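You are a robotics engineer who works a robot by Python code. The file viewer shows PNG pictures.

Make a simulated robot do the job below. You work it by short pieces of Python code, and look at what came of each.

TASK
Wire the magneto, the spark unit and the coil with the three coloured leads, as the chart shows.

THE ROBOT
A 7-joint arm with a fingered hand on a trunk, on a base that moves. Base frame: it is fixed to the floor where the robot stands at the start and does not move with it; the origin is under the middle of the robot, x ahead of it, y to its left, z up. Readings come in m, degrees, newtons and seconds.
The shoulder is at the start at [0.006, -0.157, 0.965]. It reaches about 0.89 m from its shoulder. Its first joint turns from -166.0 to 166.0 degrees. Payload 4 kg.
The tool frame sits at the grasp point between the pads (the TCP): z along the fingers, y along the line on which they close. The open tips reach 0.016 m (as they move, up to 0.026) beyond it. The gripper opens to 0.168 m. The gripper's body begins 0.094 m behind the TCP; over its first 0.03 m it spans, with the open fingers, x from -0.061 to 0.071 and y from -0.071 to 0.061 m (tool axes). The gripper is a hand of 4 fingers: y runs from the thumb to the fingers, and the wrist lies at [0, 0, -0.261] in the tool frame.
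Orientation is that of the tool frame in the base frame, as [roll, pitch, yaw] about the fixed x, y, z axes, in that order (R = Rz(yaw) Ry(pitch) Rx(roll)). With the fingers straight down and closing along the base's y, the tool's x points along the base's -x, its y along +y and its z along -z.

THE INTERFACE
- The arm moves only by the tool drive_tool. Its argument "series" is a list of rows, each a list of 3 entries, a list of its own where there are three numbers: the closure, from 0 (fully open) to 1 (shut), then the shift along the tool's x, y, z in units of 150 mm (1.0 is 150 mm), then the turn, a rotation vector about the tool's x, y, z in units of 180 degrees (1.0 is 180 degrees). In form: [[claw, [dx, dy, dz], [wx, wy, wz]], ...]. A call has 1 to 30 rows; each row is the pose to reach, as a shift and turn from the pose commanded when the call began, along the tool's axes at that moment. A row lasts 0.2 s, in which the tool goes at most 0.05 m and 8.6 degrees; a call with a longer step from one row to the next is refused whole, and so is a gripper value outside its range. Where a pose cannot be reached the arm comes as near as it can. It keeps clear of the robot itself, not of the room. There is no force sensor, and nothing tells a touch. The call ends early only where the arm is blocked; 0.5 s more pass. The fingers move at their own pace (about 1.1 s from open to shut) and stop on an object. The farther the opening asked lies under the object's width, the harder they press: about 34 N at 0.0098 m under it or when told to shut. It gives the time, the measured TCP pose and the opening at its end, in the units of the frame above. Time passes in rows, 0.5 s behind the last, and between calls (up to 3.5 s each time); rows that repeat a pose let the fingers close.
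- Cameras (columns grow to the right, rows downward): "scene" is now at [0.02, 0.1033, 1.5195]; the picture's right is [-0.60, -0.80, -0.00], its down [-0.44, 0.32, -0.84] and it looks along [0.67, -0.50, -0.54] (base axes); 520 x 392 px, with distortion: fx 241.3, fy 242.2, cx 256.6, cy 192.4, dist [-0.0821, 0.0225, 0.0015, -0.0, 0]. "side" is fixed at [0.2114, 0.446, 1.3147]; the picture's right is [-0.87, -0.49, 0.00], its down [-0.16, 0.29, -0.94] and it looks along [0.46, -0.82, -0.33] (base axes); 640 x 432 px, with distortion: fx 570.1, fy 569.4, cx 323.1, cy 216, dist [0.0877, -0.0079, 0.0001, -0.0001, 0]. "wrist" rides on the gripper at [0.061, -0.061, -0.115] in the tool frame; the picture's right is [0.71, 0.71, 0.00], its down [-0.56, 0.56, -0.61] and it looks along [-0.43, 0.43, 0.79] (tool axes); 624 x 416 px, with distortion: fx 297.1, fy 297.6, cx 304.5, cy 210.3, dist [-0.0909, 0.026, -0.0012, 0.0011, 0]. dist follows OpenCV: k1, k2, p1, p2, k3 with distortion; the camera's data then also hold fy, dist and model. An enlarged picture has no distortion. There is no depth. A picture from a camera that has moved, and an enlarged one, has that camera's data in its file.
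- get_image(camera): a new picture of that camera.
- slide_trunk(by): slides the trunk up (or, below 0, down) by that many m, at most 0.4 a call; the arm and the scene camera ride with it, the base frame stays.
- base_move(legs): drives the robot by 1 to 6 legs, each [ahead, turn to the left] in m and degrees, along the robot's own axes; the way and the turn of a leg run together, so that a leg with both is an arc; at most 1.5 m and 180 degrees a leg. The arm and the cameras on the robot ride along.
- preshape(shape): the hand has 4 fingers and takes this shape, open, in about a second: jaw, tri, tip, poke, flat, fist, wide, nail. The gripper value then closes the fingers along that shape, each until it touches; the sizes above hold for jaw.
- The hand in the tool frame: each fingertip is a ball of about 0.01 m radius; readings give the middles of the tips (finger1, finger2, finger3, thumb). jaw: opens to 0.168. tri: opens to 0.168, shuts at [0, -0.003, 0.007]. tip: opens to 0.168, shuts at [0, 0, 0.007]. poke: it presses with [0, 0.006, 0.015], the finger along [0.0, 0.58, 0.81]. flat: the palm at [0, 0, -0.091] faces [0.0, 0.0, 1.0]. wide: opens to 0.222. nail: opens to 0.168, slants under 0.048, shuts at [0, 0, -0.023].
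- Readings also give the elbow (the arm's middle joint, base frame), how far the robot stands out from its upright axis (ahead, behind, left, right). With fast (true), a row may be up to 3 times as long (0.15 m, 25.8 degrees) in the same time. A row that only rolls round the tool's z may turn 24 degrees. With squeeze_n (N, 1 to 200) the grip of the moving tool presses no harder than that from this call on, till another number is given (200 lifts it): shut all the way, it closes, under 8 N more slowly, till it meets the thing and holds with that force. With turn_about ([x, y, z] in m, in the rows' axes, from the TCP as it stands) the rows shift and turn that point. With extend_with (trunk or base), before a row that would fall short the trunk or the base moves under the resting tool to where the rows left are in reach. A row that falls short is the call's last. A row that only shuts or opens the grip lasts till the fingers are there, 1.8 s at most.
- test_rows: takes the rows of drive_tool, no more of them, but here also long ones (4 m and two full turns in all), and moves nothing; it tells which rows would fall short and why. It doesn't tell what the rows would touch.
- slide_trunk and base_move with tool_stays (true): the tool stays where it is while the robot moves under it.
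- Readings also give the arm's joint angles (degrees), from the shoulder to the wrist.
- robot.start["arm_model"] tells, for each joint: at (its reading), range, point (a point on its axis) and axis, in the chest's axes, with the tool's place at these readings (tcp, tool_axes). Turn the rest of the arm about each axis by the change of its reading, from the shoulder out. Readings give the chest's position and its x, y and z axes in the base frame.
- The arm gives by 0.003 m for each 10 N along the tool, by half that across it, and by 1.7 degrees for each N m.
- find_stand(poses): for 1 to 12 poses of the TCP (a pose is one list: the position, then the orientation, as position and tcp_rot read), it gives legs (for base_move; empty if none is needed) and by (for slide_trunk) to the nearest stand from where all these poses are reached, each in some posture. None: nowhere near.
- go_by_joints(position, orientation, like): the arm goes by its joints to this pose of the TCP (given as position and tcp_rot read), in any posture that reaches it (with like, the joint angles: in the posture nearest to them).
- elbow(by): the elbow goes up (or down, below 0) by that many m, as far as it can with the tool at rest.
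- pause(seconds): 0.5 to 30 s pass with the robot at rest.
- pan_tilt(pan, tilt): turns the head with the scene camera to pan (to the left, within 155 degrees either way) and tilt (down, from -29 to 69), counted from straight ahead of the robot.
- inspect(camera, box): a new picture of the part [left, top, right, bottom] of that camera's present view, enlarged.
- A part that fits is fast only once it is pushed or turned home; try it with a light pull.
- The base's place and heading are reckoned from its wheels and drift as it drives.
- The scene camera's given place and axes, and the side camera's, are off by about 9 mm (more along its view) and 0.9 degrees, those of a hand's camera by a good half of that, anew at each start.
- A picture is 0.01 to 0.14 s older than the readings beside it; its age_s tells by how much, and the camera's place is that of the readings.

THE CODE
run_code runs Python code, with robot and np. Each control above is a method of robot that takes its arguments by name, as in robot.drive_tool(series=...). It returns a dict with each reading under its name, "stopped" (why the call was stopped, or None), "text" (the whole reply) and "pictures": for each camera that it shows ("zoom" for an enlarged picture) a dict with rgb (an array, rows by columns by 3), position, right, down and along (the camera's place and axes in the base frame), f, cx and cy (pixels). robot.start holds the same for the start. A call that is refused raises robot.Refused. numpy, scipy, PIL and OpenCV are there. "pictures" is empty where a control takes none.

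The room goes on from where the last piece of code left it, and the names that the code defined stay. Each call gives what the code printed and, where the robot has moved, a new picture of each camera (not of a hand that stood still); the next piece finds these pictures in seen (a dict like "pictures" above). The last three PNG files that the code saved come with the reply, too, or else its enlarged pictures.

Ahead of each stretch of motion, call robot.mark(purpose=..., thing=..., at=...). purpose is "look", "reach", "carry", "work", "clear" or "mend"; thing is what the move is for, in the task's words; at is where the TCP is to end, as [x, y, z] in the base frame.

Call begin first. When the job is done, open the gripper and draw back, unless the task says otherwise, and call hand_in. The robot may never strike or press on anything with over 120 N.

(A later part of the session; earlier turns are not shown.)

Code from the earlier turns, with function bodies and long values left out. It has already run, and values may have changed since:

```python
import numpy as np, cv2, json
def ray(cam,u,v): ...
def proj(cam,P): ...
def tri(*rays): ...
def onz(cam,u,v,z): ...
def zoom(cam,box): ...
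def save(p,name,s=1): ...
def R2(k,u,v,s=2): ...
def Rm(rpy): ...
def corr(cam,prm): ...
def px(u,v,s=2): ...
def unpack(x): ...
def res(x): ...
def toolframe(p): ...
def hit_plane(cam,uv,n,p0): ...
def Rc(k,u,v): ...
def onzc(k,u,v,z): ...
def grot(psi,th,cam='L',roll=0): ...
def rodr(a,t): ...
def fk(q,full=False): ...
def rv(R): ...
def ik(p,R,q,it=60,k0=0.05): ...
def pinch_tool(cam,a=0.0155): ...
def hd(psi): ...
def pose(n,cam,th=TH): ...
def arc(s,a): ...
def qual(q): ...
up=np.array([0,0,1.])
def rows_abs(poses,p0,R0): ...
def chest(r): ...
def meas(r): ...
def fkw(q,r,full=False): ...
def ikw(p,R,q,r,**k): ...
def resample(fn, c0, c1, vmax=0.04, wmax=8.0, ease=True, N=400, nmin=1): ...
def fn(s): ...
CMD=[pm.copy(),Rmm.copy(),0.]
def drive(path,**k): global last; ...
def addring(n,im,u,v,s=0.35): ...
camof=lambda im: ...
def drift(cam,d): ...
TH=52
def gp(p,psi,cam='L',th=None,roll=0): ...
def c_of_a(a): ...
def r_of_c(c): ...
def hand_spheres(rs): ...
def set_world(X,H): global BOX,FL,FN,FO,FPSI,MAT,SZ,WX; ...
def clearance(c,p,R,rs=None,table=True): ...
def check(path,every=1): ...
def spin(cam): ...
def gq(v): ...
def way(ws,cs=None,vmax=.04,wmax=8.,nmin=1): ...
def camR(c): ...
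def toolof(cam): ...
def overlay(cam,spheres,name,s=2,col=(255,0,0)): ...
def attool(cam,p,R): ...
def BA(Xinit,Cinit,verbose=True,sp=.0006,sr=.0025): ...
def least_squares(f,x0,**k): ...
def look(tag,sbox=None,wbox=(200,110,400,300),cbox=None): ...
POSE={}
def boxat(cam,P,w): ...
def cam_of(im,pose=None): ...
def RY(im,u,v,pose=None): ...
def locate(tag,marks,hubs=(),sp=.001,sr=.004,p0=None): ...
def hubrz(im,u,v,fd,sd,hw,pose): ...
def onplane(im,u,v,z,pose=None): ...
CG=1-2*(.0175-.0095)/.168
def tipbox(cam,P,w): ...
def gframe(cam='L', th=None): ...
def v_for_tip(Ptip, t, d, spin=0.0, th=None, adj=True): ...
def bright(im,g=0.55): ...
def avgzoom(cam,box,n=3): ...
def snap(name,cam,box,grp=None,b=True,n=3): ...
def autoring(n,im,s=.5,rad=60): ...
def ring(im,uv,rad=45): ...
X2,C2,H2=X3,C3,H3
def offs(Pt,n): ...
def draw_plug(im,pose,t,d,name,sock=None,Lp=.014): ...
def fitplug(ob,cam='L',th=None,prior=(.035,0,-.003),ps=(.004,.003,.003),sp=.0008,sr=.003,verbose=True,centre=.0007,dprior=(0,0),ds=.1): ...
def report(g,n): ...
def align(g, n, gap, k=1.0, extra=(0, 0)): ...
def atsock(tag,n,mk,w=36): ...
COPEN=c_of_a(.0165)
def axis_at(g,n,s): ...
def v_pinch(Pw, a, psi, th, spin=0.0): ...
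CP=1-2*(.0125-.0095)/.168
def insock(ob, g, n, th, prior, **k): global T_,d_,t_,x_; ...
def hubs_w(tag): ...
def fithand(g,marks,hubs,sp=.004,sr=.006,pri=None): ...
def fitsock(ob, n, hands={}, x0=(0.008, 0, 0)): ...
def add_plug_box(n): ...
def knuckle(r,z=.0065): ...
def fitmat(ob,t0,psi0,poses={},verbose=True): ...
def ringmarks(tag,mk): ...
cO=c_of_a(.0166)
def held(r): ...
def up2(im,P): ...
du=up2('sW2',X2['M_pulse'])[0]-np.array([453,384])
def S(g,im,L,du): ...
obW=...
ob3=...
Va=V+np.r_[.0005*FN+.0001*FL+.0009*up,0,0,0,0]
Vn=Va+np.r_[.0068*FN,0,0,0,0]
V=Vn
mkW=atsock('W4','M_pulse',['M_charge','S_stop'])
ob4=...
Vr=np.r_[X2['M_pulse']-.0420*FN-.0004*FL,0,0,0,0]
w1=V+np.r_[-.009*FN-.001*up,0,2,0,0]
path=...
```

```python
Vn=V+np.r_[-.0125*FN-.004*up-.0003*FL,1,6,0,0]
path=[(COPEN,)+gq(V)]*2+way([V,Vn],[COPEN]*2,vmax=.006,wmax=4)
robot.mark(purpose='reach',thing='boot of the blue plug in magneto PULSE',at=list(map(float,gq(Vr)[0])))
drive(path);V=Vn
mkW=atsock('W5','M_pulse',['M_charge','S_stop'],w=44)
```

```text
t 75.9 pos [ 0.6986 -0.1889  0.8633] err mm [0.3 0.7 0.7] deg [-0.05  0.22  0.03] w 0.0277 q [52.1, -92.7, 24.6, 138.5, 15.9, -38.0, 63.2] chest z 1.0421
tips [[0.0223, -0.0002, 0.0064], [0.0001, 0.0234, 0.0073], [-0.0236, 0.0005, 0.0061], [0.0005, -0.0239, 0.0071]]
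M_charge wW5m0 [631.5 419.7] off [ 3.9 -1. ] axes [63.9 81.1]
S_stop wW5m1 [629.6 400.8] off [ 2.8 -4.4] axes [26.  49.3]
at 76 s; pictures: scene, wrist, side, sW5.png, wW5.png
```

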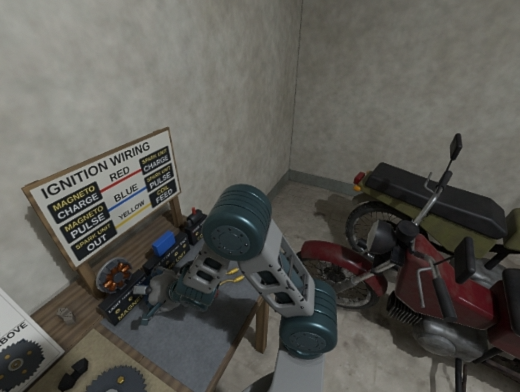

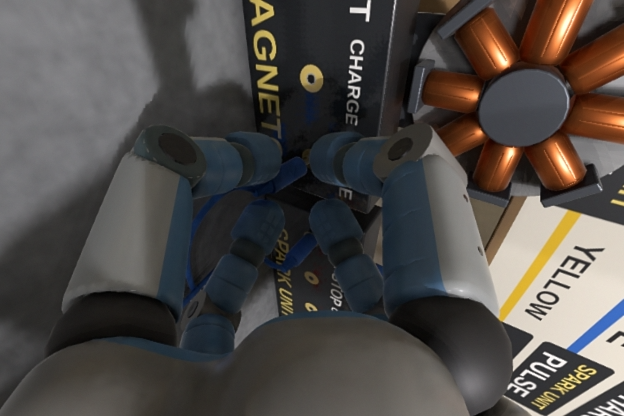

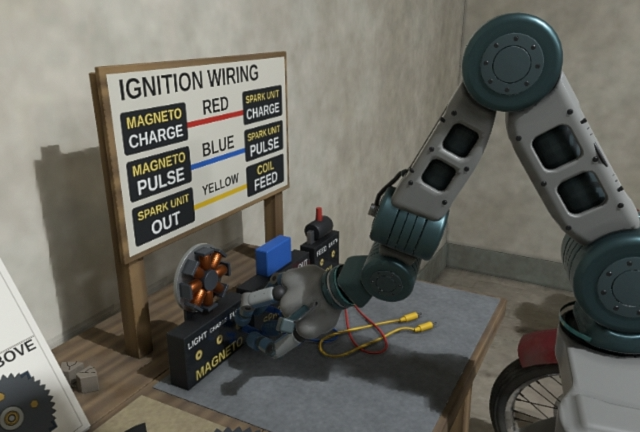

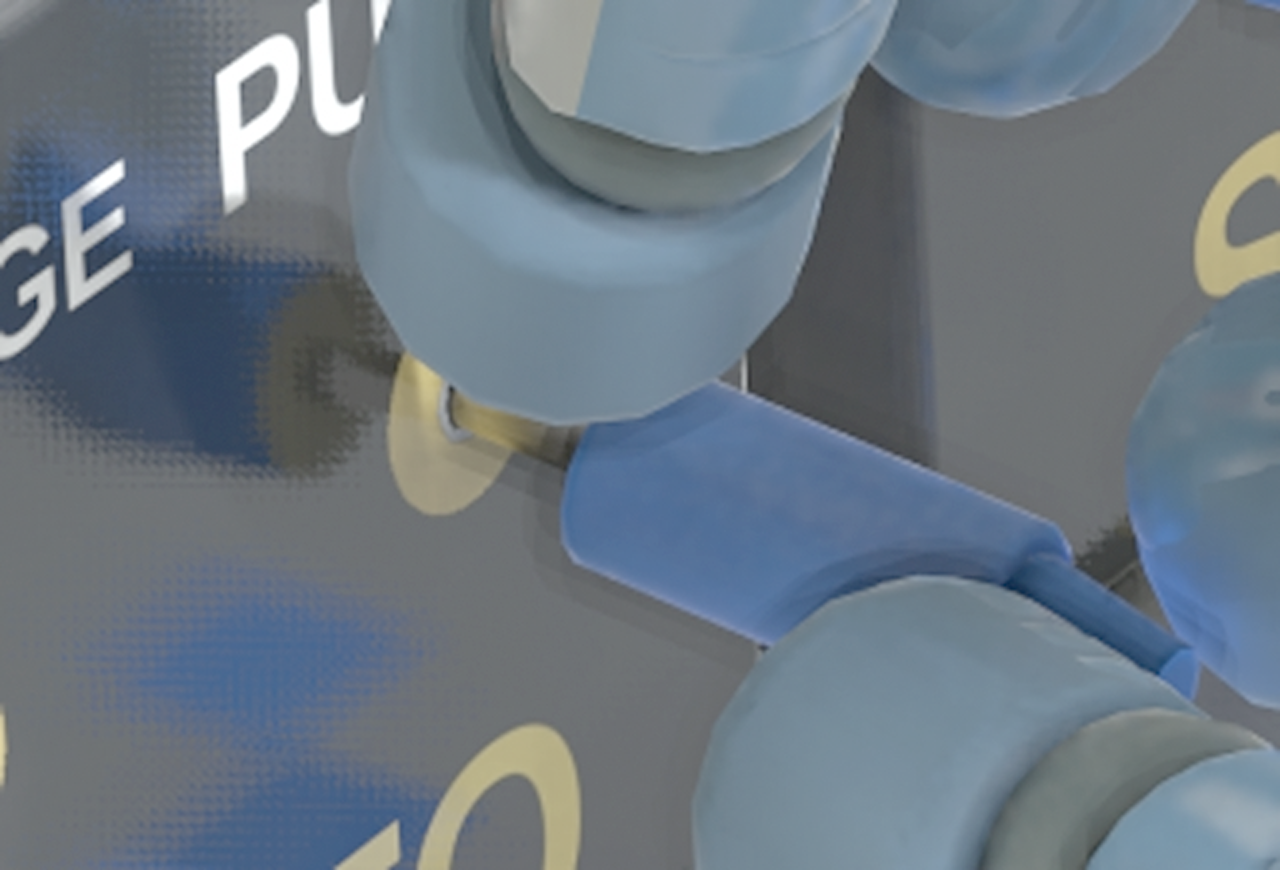

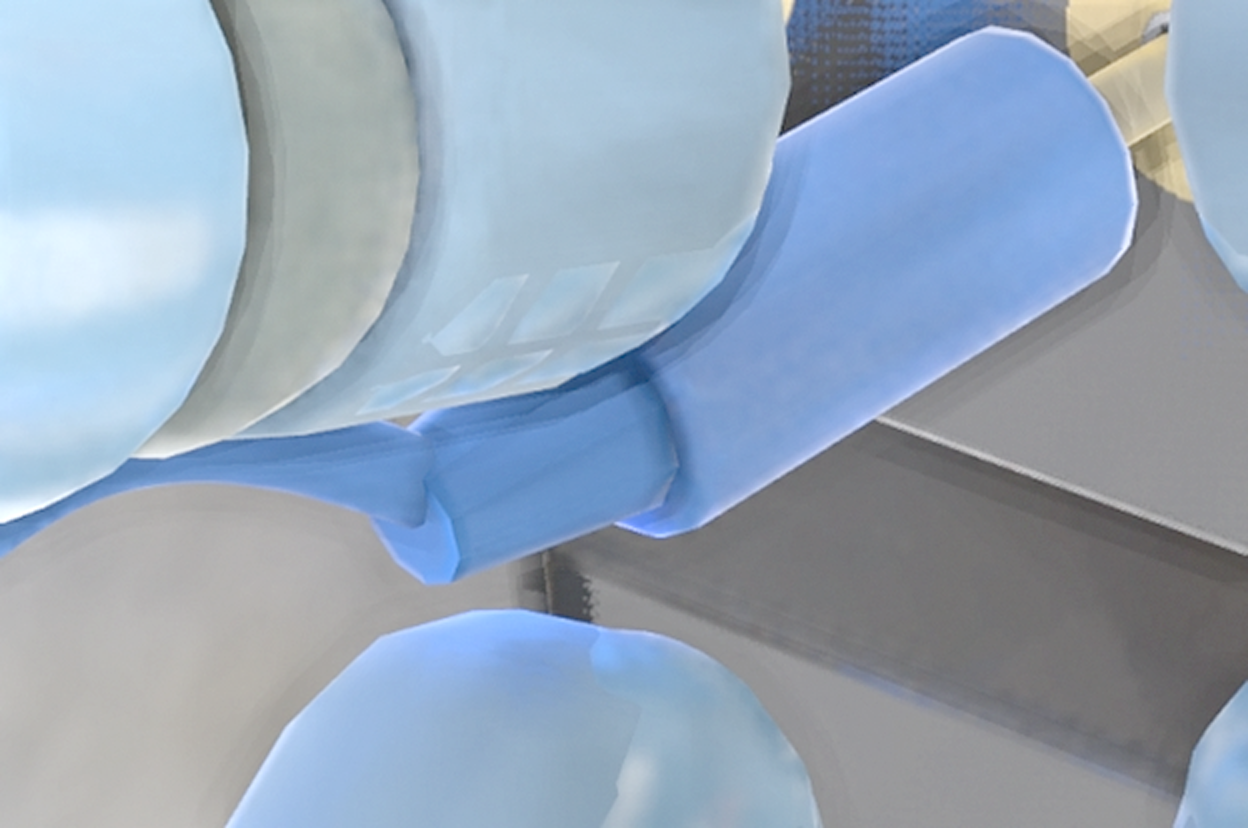

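```python
du5=du*36/44
ob5=S('gW5','sW5',[('pin',510,450,.15),('pin',565,469,.15),('frim',562,520,.2),('frim',582,435,.2),('edge',578,566,.15),('edge',765,644,.15),('edge',720,381,.15),('edge',1050,521,.15),('back',1180,680,.5)],du5)
ob5+=[('gW5','wW5',k,u,v,s) for k,u,v,s in [('edge',1105,275,.12),('edge',705,524,.12),('edge',780,136,.12),('edge',980,32,.12),('frim',1060,52,.2),('frim',1135,190,.2),('pin',1088,77,.15),('pin',1130,146,.15),('back',412,530,.6)]]+mkW
t_,d_,T_,x_=fitplug(ob5,prior=(.045,0,0),ps=(.01,.01,.01),sp=.001,centre=.01,ds=.3)
report('gW5','M_pulse')
def boot_pose(g,back=.0455,dz=.0008,psi=None):
    p,R=T_[g];dev=p-POSE[g][0];dw=R@d_;pitch=np.degrees(np.arcsin(dw[2]));yaw=np.degrees(np.arctan2(dw[1],dw[0]))
    Pb=R@(t_-back*d_)+p+dz*up;print('boot',Pb,'yaw,pitch',yaw,pitch)
    return v_pinch(Pb-dev,.0113,(yaw+FPSI)/2 if psi is None else psi,min(54+pitch,63),V[5])
Vn=boot_pose('gW5');print(V,Vn)
```

```text
tip fwd/left/up mm [47.03  0.07 -2.99] +- [0.65 0.51 0.55] yaw,pitch [1.5 3. ] +- [1.1 1.1]
gW5 dev [-0.72  0.03  0.13] [-0.01  0.06 -0.05]
res [ 0.4 -1.1  0.   0.7  0.8 -0.1 -0.2 -0.1 -1.4  1.4  0.1 -0.2  1.  -1.3  0.1 -0.4  0.1 -0.3 -0.8 -0.2 -0.2  0.4  0.4  0.1]
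tip from M_pulse fwd/left/up [ 4.04 -0.6  -0.38] dir left/up deg [0.8 8. ]
boot [ 0.6971 -0.1907  0.8415] yaw,pitch 1.907621182430365 8.066127567264026
[ 0.6957 -0.1896  0.8458  0.4638 57.1567  0.      0.    ] [ 0.6958 -0.1907  0.8377  1.5265 62.0661  0.      0.    ]
at 76 s; pictures: none, as the robot has not moved
```

```python
Vn[1]+=.0003
path=way([V,Vn],[COPEN]*2,vmax=.005,wmax=4)
print(robot.test_rows(series=rows_abs(path,CMD[0],CMD[1]))['text'].split('\n')[0])
drive(path+[(COPEN,)+gq(Vn)]+[(CP,)+gq(Vn)]*6,squeeze_n=15);V=Vn
mkW=atsock('W6','M_pulse',['M_charge','S_stop'],w=44)
```

```text
every row is in reach
t 78.9 pos [ 0.6953 -0.1884  0.8552] err mm [-1.6  2.   0.5] deg [0.33 0.4  0.27] w 0.0118 q [58.5, -98.4, 31.5, 136.2, 16.9, -47.6, 64.1] chest z 1.0431
tips [[0.0101, -0.0004, 0.0036], [-0.0004, 0.0104, 0.0034], [-0.0156, -0.0002, 0.0063], [0.0006, -0.0122, 0.0063]]
M_charge wW6m0 [630.9 409.5] off [ 4.3 -6.6] axes [69.1 82.3]
S_stop wW6m1 [635.1 391.8] off [ 5.7 -8.4] axes [28.4 49.6]
at 79 s; pictures: scene, wrist, side, sW6.png, wW6.png
```

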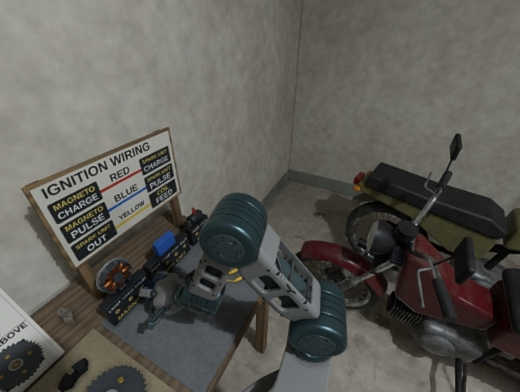

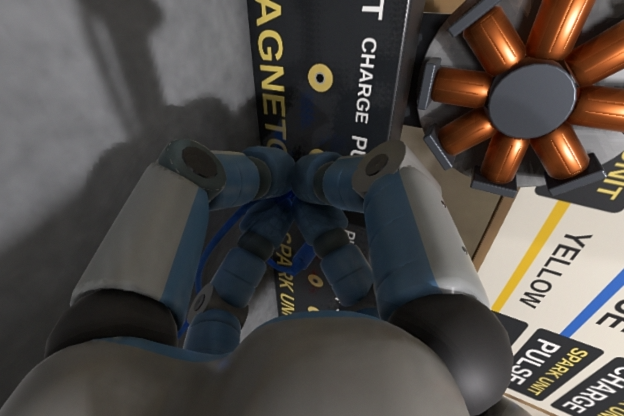

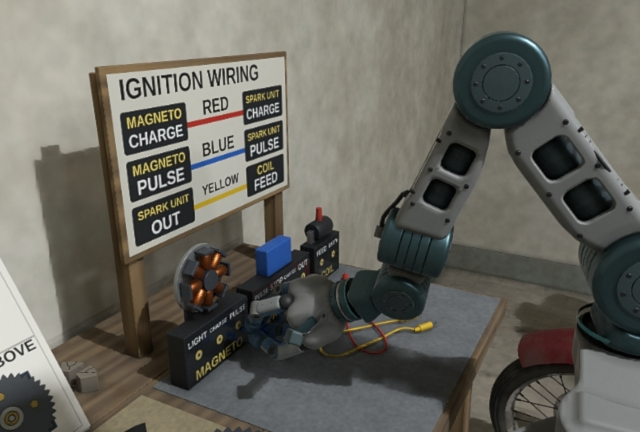

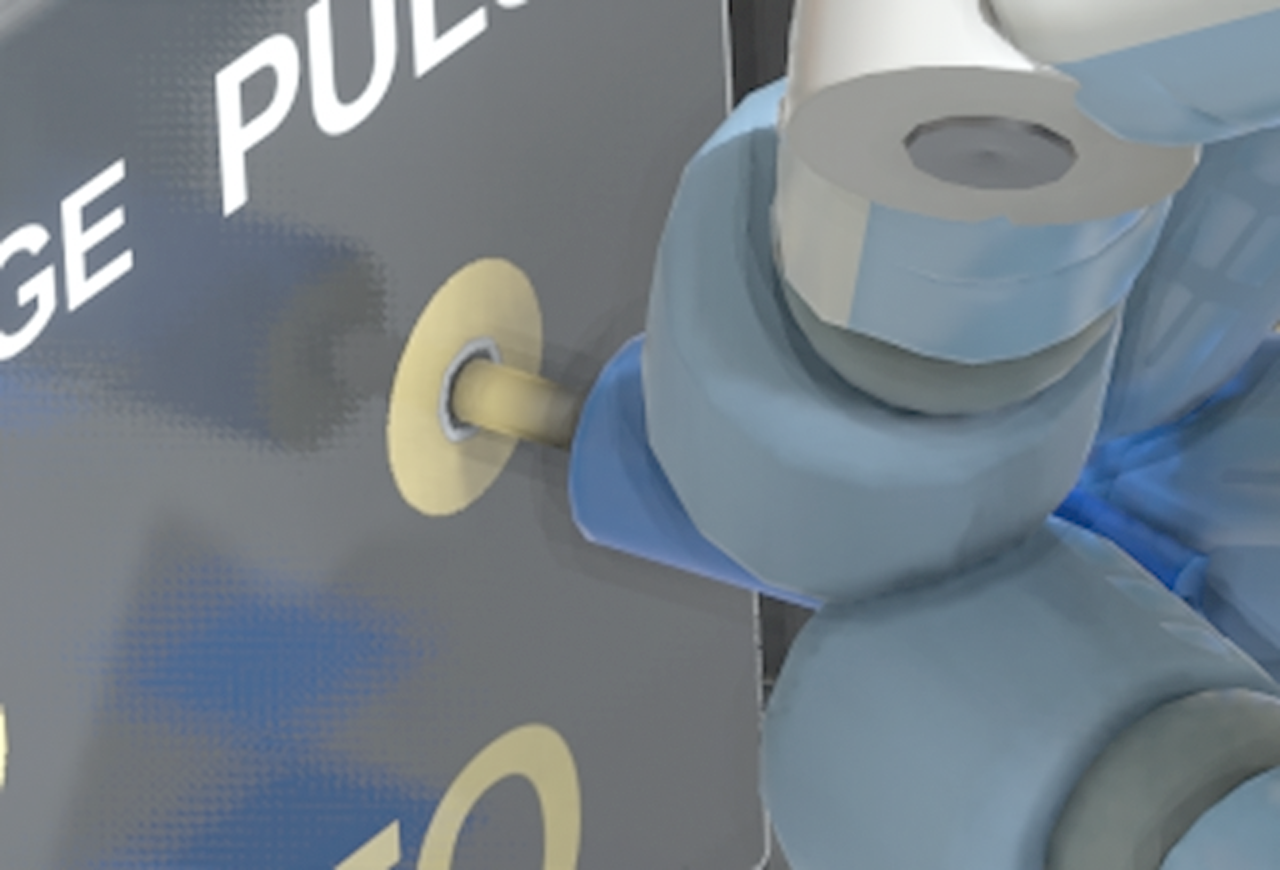

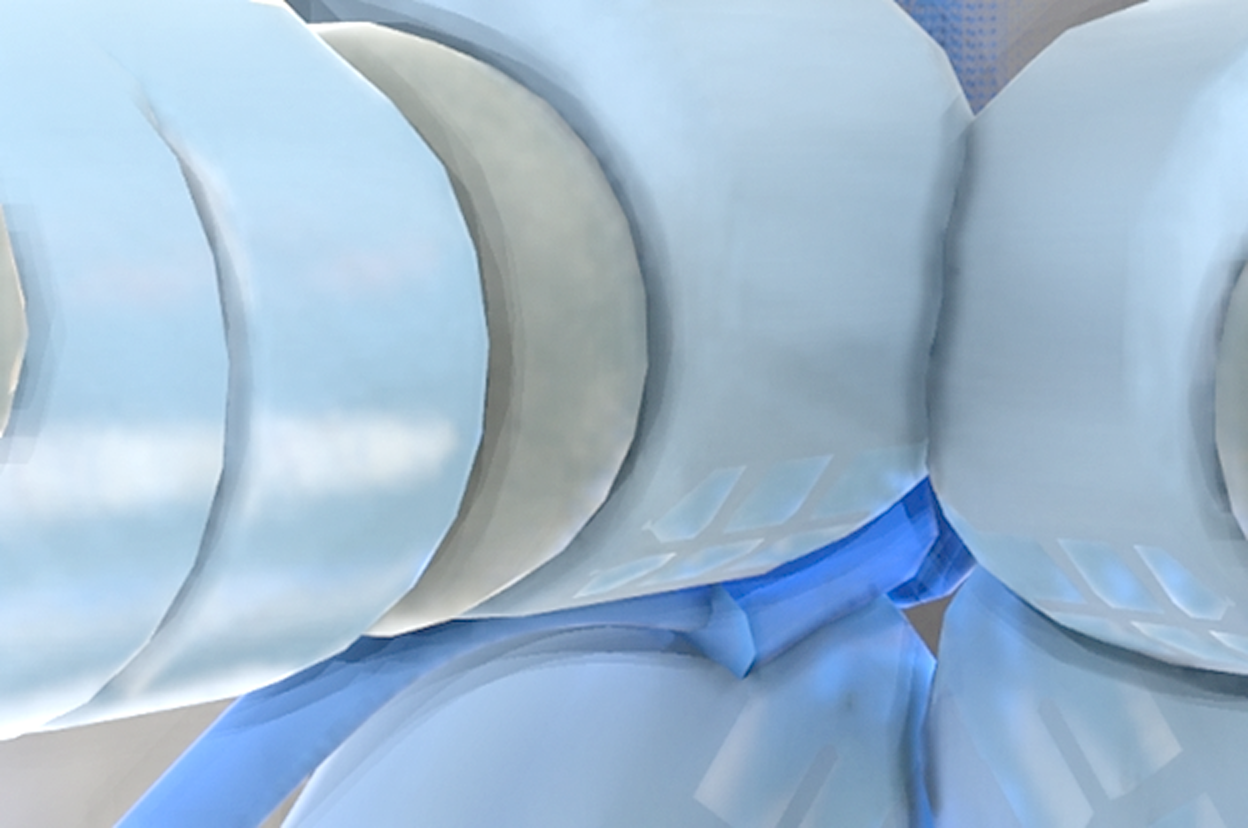

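```python
ob6=S('gW6','sW6',[('pin',480,428,.15),('pin',568,450,.15),('pin',490,362,.15),('pin',582,388,.15),('frim',569,490,.2),('frim',600,375,.2),('edge',592,542,.15),('edge',815,609,.15),('back',1195,585,.8)],du5)
ob6+=[('gW6','wW6',k,u,v,s) for k,u,v,s in [('edge',945,596,.2),('back',712,632,.6)]]+mkW
t_,d_,T_,x_=fitplug(ob6,th=62,prior=(.046,0,.007),ps=(.01,.01,.01),sp=.001,centre=.01,ds=.3)
report('gW6','M_pulse');p,R=T_['gW6'];print('boot',offs(R@(t_-.0455*d_)+p,'M_pulse'))
Ve=V+np.r_[.0175*FN,0,0,0,0];print(clearance(CP,*gq(Ve)))
```

```text
tip fwd/left/up mm [47.21  1.24  9.76] +- [2.47 3.76 2.68] yaw,pitch [2.6 2.5] +- [2.2 1.6]
gW6 dev [-1.31 -0.38  0.18] [ 0.11  0.06 -0.05]
res [ 0.3 -1.2 -0.6 -0.1  0.   0.  -0.1 -0.1 -0.6  1.1 -1.2 -0.4  0.9 -0.5  0.2  0.3  0.5]
tip from M_pulse fwd/left/up [3.63 0.21 0.14] dir left/up deg [2.9 2.5]
boot [-41.77  -2.12  -1.85]
((np.float64(3.8), 'mag', 'tip1'), (np.float64(26.3), 'kn2'))
at 79 s; pictures: none, as the robot has not moved
```

```python
Va=V+np.r_[.002*FN+.001*FL+.0012*up,0,0,0,0];Vn=Va+np.r_[.0135*FN+.0003*FL+.0002*up,0,0,0,0]
path=way([V,Va,Vn],[CP]*3,vmax=.002);print(len(path),clearance(*path[-1]))
robot.mark(purpose='work',thing='blue plug in magneto PULSE: push home',at=list(map(float,path[-1][1])))
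drive(path);V=Vn
mkW=atsock('W7','M_pulse',['M_charge','S_stop'],w=44)
fithand('gW7',mkW,[]);
```

```text
10 ((np.float64(5.8), 'mag', 'tip1'), (np.float64(27.7), 'kn2'))
t 81.1 pos [ 0.7065 -0.1871  0.8548] err mm [-5.9  1.7 -1.3] deg [0.08 0.34 0.05] w 0.0127 q [57.2, -96.7, 32.3, 134.3, 16.3, -46.6, 63.3] chest z 1.0435
tips [[0.0093, 0.0005, 0.0036], [0.0003, 0.0093, 0.0025], [-0.0157, -0.0005, 0.0049], [-0.0005, -0.0127, 0.0045]]
M_charge wW7m0 [714.7 372.2] off [ 44.5 -24.5] axes [71. 86.]
none S_stop wW7m1
gW7 dev [-2.08 -1.9  -3.11] +- [3.47 0.92 1.81] [-0.02  0.01  0.01] +- [0.34 0.34 0.34] res [0. 0.]
at 81 s; pictures: scene, wrist, side, sW7.png, wW7.png
```

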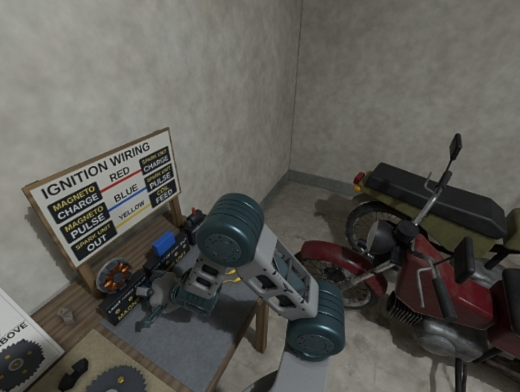

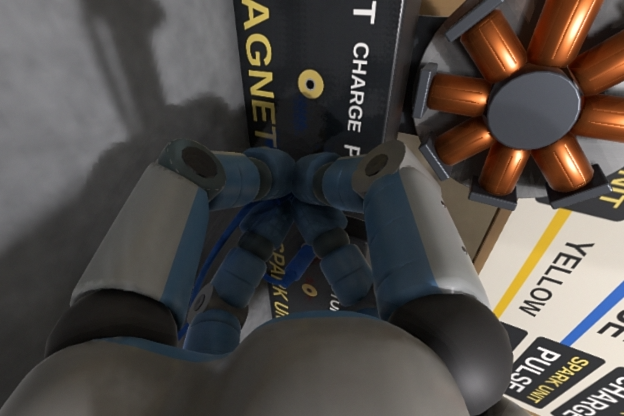

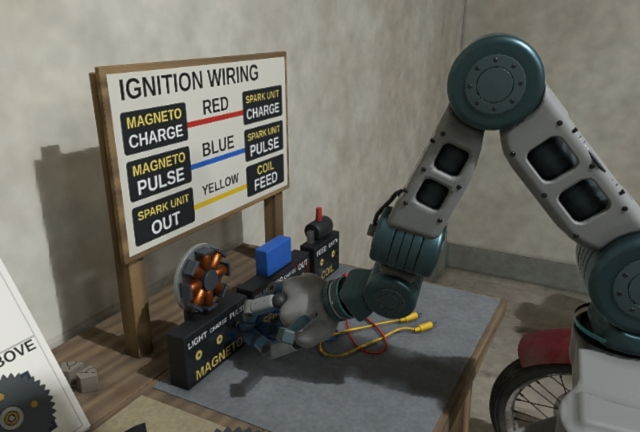

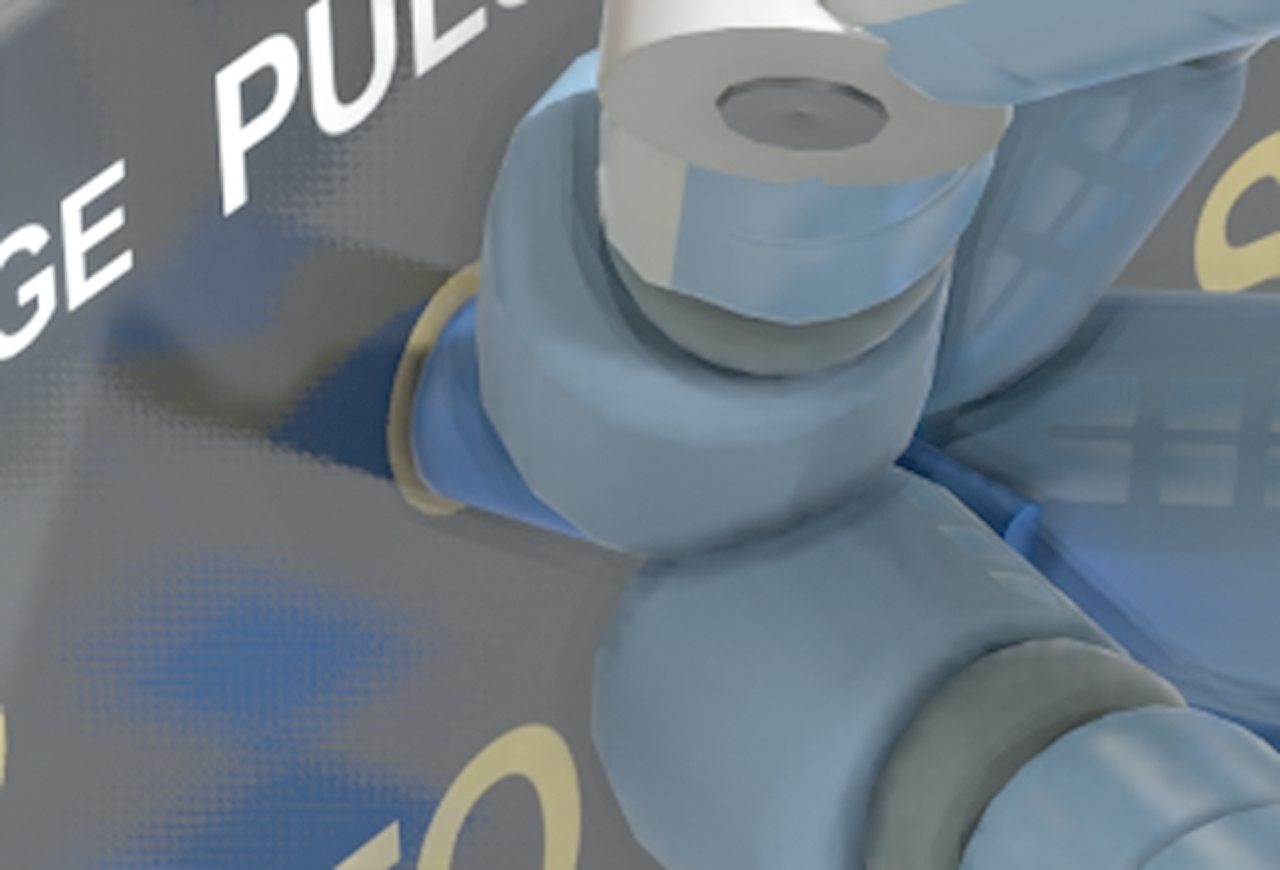

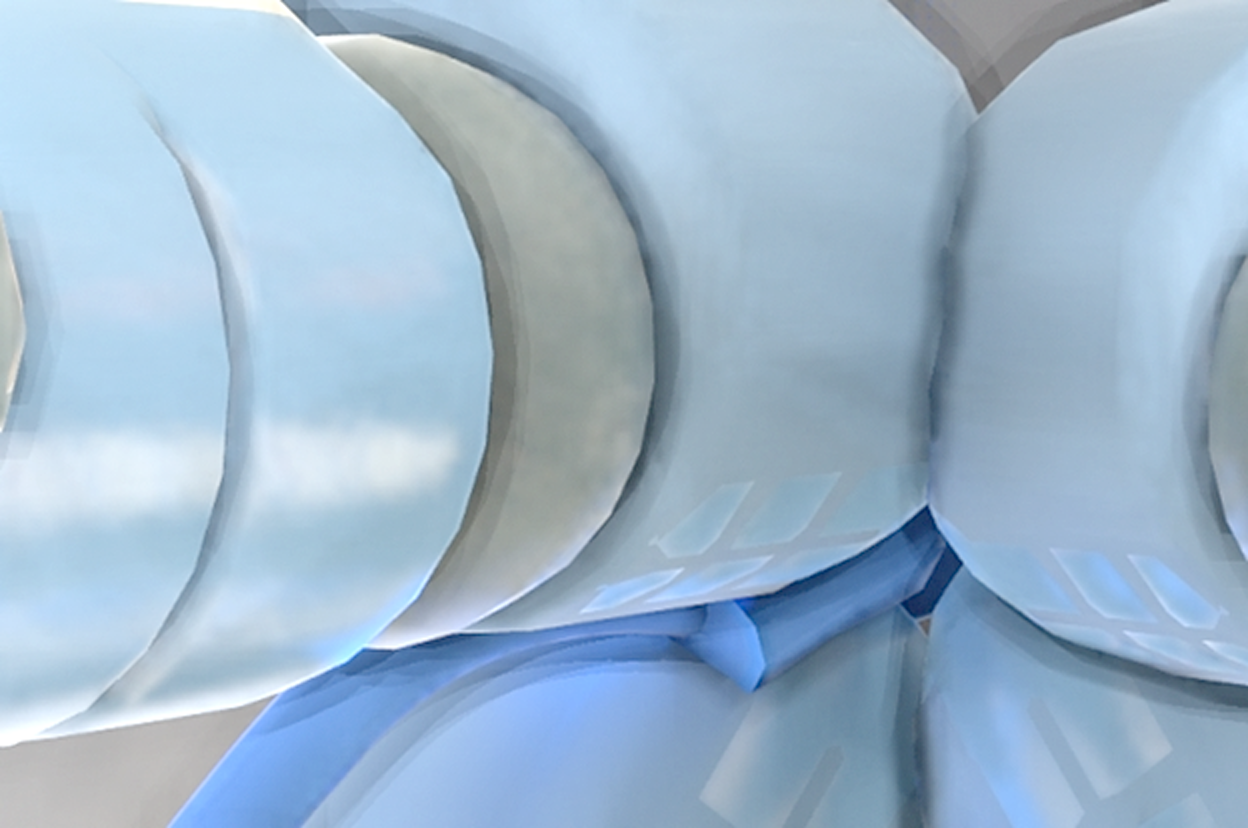

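View /workdir/runs/start0/sP.png

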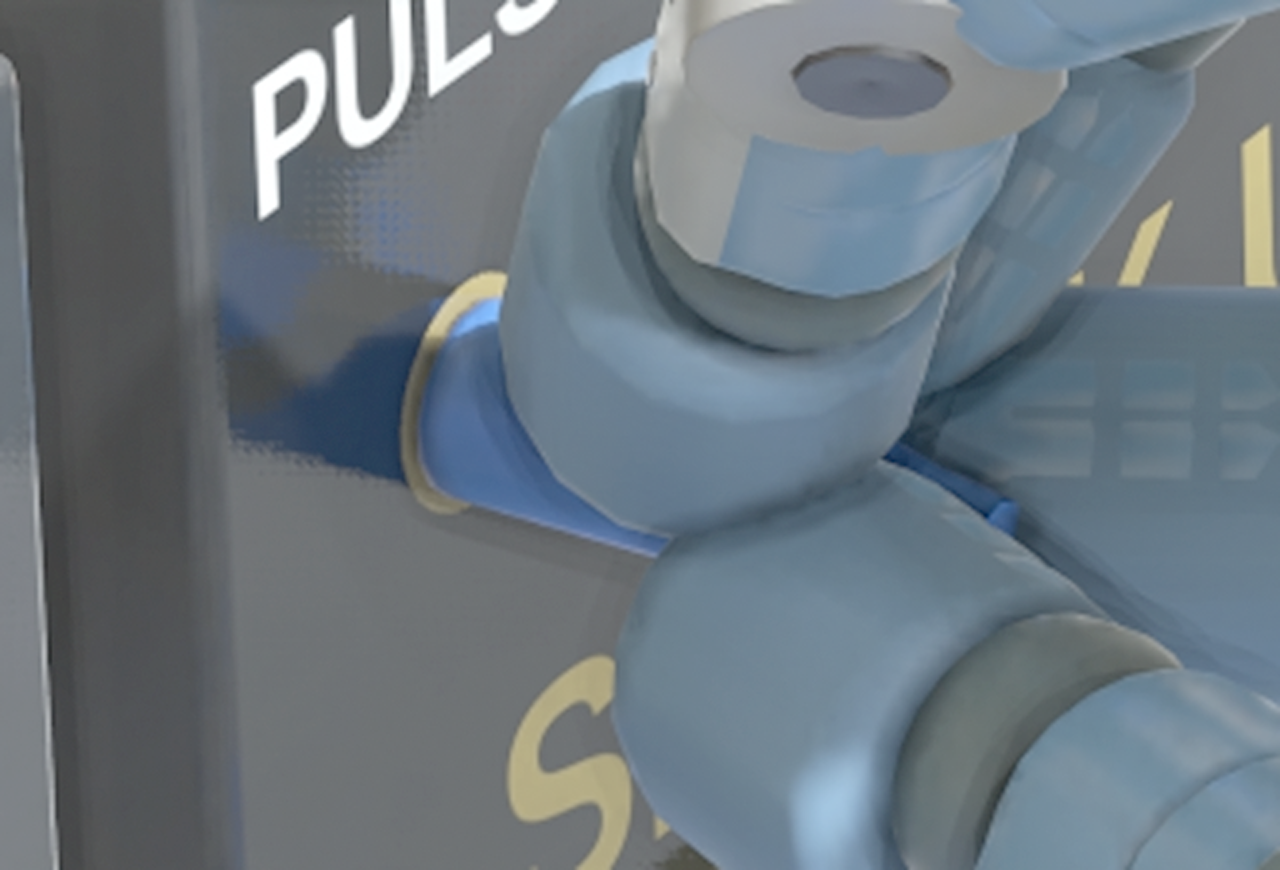

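```python
Vn=V+np.r_[.0022*FN,0,0,0,0]
drive(way([V,Vn],[CP]*2,vmax=.0015));V=Vn
snap('sW8','side',boxat('side',X2['M_pulse']-.012*FN,44))
Vn=V+np.r_[-.0088*FN-.0008*FL-.0004*up,0,0,0,0]
robot.mark(purpose='work',thing='blue plug in magneto PULSE: light pull',at=list(map(float,gq(Vn)[0])))
drive(way([V,Vn],[CP]*2,vmax=.003));V=Vn
snap('sW9','side',boxat('side',X2['M_pulse']-.012*FN,44))
add_plug_box('M_pulse')
```

```text
t 81.7 pos [ 0.7067 -0.187   0.8547] err mm [-7.9  1.8 -1.4] deg [0.14 0.48 0.07] w 0.0128 q [57.1, -96.6, 32.2, 134.2, 16.1, -46.3, 63.1] chest z 1.0435
tips [[0.0093, 0.0005, 0.0036], [0.0003, 0.0093, 0.0025], [-0.0157, -0.0005, 0.0049], [-0.0005, -0.0127, 0.0045]]
t 83.2 pos [ 0.7056 -0.1889  0.8556] err mm [-0.2  0.8 -0.1] deg [ 0.26 -0.25  0.07] w 0.0127 q [57.6, -97.4, 32.3, 134.7, 17.1, -47.4, 64.0] chest z 1.0426
tips [[0.0093, 0.0005, 0.0036], [0.0003, 0.0093, 0.0025], [-0.0157, -0.0005, 0.0049], [-0.0005, -0.0127, 0.0045]]
at 83 s; pictures: scene, wrist, side, sW8.png, sW9.png
```

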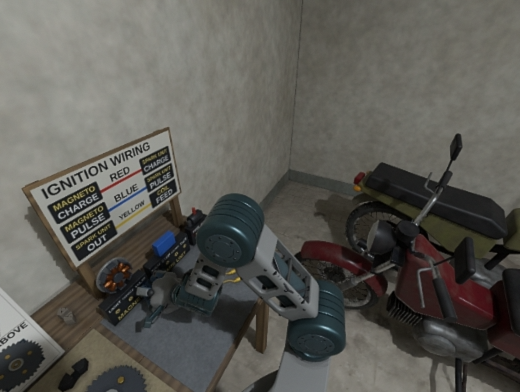

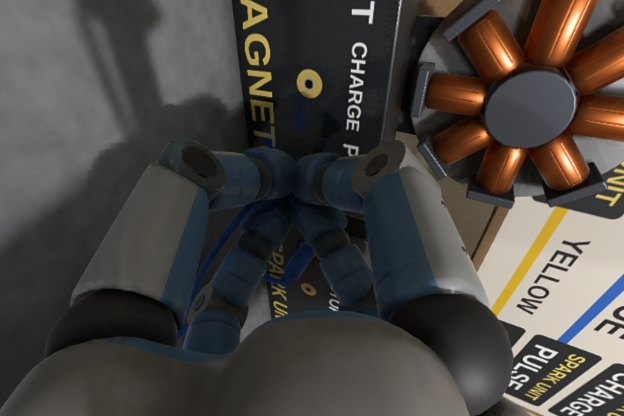

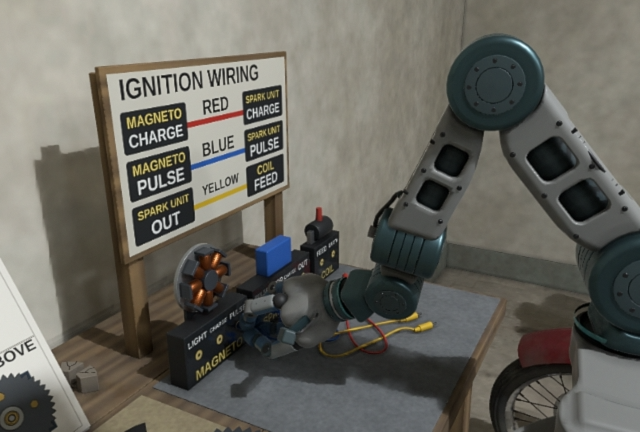

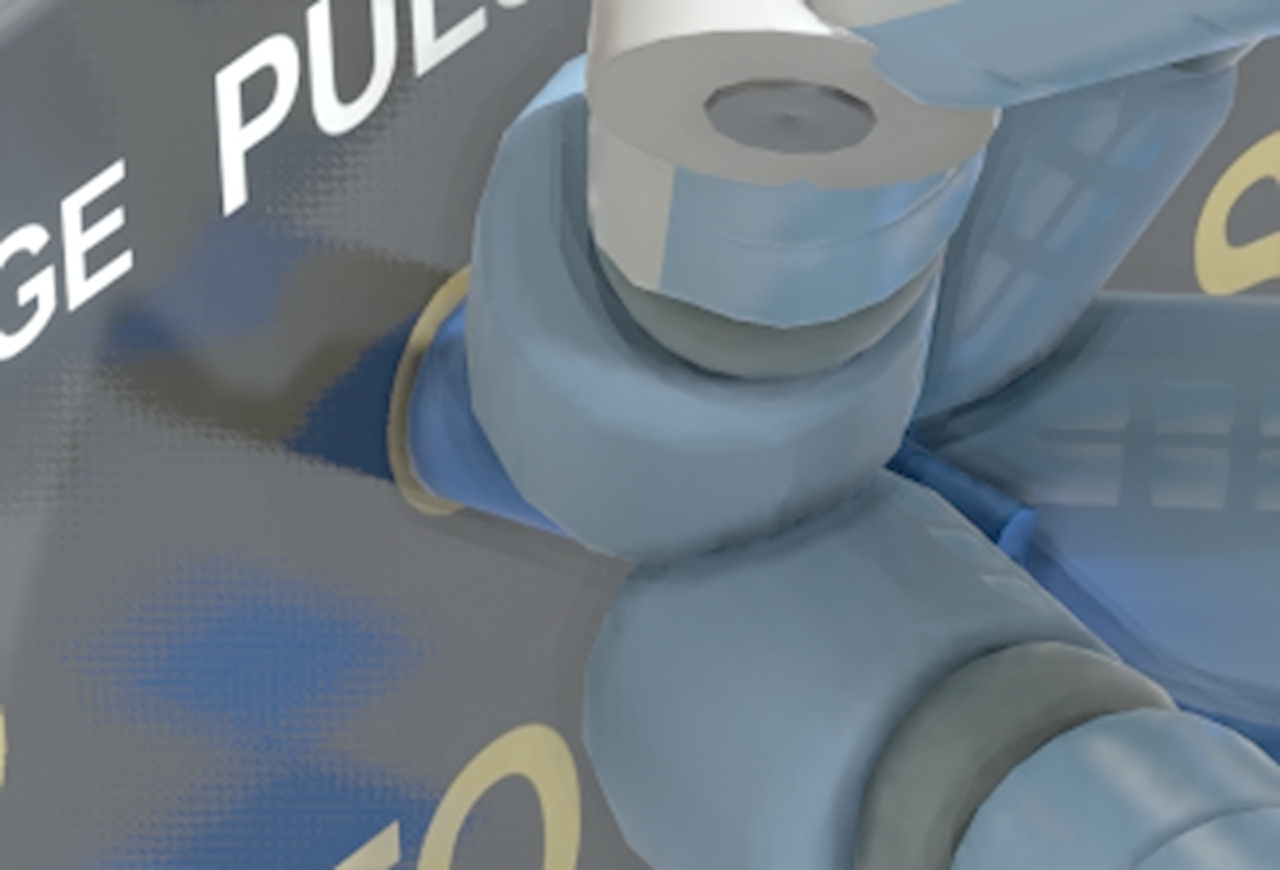

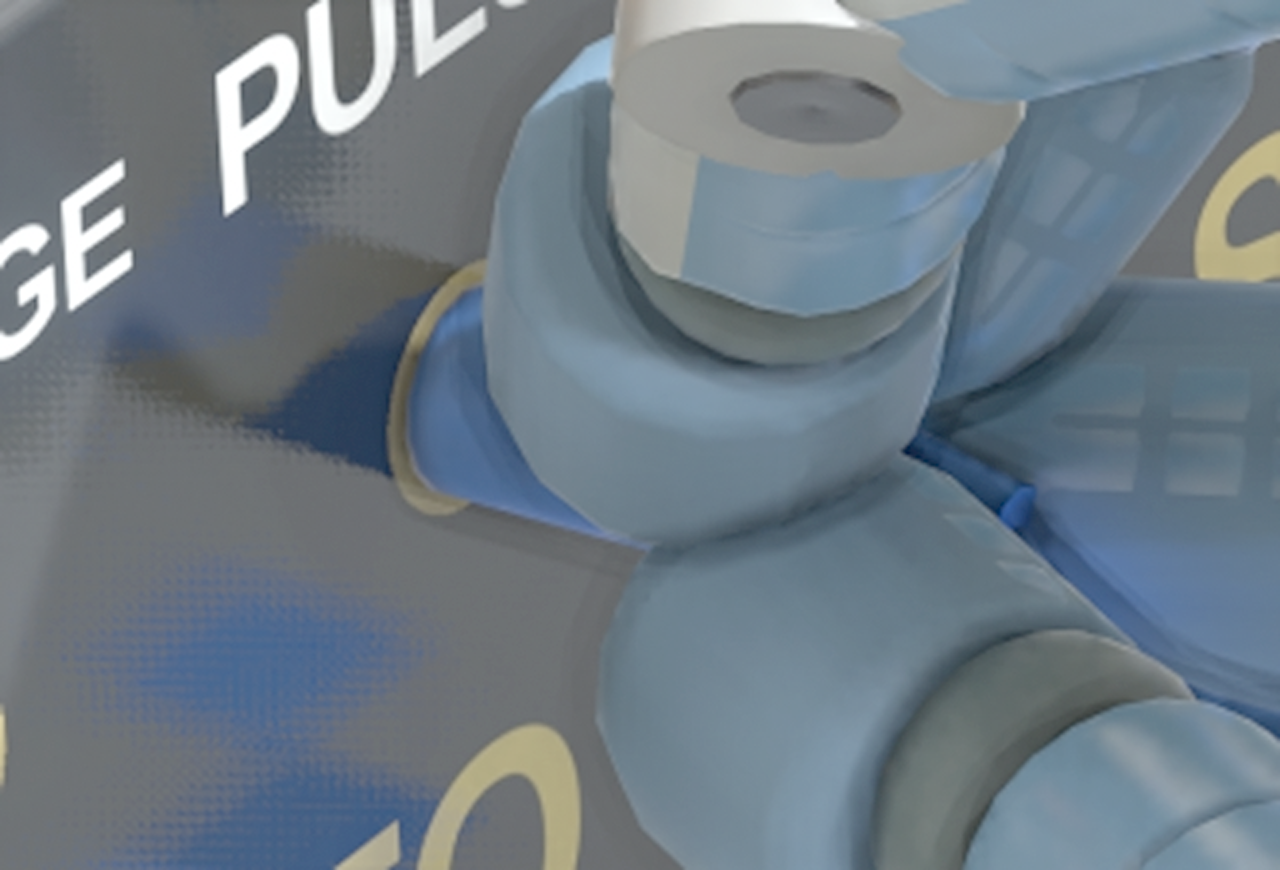

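```python
print({k:np.round(v,4) for k,v in X2.items() if k[0] in 'ry'})
for n in ('r1','r2'):
    t=X2[n+'tip'];d=t-X2[n+'back'];ps=np.degrees(np.arctan2(d[1],d[0]))
    for dpsi in (0,3,6,10):
      for th in (52,56):
        g=t-.0345*hd(ps);g[2]=.8088
        print(n,round(ps,1),dpsi,th,clearance(cO,*gq(np.r_[g,ps+dpsi,th,0,0]))[0])
t=X2['r2tip'];d=t-X2['r2back'];ps=np.degrees(np.arctan2(d[1],d[0]));g=t-.0342*hd(ps);g[2]=.8088
Vg=np.r_[g,ps,TH,0,0];Vh=Vg+np.r_[-.004*hd(ps)+.022*up,0,0,0,0]
w1=V+np.r_[-.014*FN+.008*up,0,-2,0,0]
ws=[V,w1,np.r_[.668,-.225,.885,-6,56,0,0],np.r_[.655,-.38,.89,-36,TH,0,0],np.r_[Vh[:2]+[-.002,.012],.855,ps+2,TH,0,0],Vh]
pathR=[(COPEN,)+gq(V)]*2+way(ws,[COPEN]*6,vmax=.03,wmax=7)
check(pathR)
snap('sr0','side',boxat('side',np.array([.68,-.51,.81]),80),b=False)
```

```text
{'r1back': array([ 0.6917, -0.4805,  0.8081]), 'r1tip': array([ 0.7175, -0.5209,  0.8089]), 'r2back': array([ 0.6581, -0.501 ,  0.8085]), 'r2tip': array([ 0.6842, -0.5416,  0.8085]), 'room': array([ 1.0623, -2.4308, -0.0005]), 'y1back': array([ 0.5416, -0.3928,  0.8086]), 'y1tip': array([ 0.5167, -0.4359,  0.8083]), 'y2back': array([ 0.5074, -0.3735,  0.8085]), 'y2tip': array([ 0.4826, -0.4169,  0.8082])}
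r1 -57.5 0 52 (np.float64(-4.1), 'module', 'cam')
r1 -57.5 0 56 (np.float64(-3.3), 'spark', 'cam')
r1 -57.5 3 52 (np.float64(-0.6), 'coil', 'kn0')
r1 -57.5 3 56 (np.float64(2.4), 'coil', 'kn0')
r1 -57.5 6 52 (np.float64(0.8), 'coil', 'kn0')
r1 -57.5 6 56 (np.float64(4.0), 'coil', 'kn0')
r1 -57.5 10 52 (np.float64(2.8), 'coil', 'kn0')
r1 -57.5 10 56 (np.float64(6.2), 'coil', 'kn0')
r2 -57.3 0 52 (np.float64(28.2), 'spark', 'cam')
r2 -57.3 0 56 (np.float64(30.0), 'spark', 'cam')
r2 -57.3 3 52 (np.float64(33.3), 'coil', 'kn0')
r2 -57.3 3 56 (np.float64(36.3), 'coil', 'kn0')
r2 -57.3 6 52 (np.float64(34.7), 'coil', 'kn0')
r2 -57.3 6 56 (np.float64(37.9), 'coil', 'kn0')
r2 -57.3 10 52 (np.float64(36.7), 'coil', 'kn0')
r2 -57.3 10 56 (np.float64(40.1), 'coil', 'kn0')
0 0.84 [ 0.706 -0.19   0.856] ((np.float64(3.8), 'plug_M_pulse', 'tip3'), (np.float64(22.3), 'kn2'))
1 0.84 [ 0.706 -0.19   0.856] ((np.float64(3.8), 'plug_M_pulse', 'tip3'), (np.float64(22.3), 'kn2'))
2 0.84 [ 0.693 -0.19   0.863] ((np.float64(6.7), 'boot_M_pulse', 'tip3'), (np.float64(31.6), 'kn2'))
3 0.84 [ 0.679 -0.202  0.885] ((np.float64(20.3), 'boot_M_pulse', 'tip3'), (np.float64(55.4), 'dist2'))
4 0.84 [ 0.671 -0.225  0.902] ((np.float64(38.9), 'boot_M_pulse', 'tip3'), (np.float64(71.9), 'tip2'))
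5 0.84 [ 0.666 -0.254  0.904] ((np.float64(43.7), 'boot_S_pulse', 'tip3'), (np.float64(74.1), 'tip2'))
6 0.84 [ 0.663 -0.283  0.905] ((np.float64(43.6), 'boot_S_pulse', 'tip3'), (np.float64(75.4), 'tip2'))
7 0.84 [ 0.661 -0.313  0.906] ((np.float64(53.1), 'module', 'tip0'), (np.float64(76.2), 'tip2'))
8 0.84 [ 0.659 -0.343  0.906] ((np.float64(54.5), 'module', 'tip0'), (np.float64(76.8), 'tip2'))
9 0.84 [ 0.658 -0.372  0.907] ((np.float64(55.2), 'module', 'dist0'), (np.float64(77.0), 'tip2'))
10 0.84 [ 0.658 -0.402  0.905] ((np.float64(56.8), 'module', 'dist0'), (np.float64(76.0), 'tip2'))
11 0.84 [ 0.659 -0.431  0.901] ((np.float64(55.6), 'spark', 'tip0'), (np.float64(71.3), 'tip2'))
12 0.84 [ 0.661 -0.46   0.893] ((np.float64(50.4), 'coiltop', 'dist0'), (np.float64(63.3), 'tip2'))
13 0.84 [ 0.663 -0.487  0.881] ((np.float64(40.8), 'coiltop', 'kn0'), (np.float64(51.6), 'tip2'))
14 0.84 [ 0.665 -0.508  0.861] ((np.float64(35.2), 'module', 'cam'), (np.float64(31.6), 'tip2'))
15 0.84 [ 0.666 -0.513  0.847] ((np.float64(33.1), 'module', 'cam'), (np.float64(17.8), 'tip2'))
every row is in reach
at 83 s; pictures: scene, wrist, side, sr0.png
```

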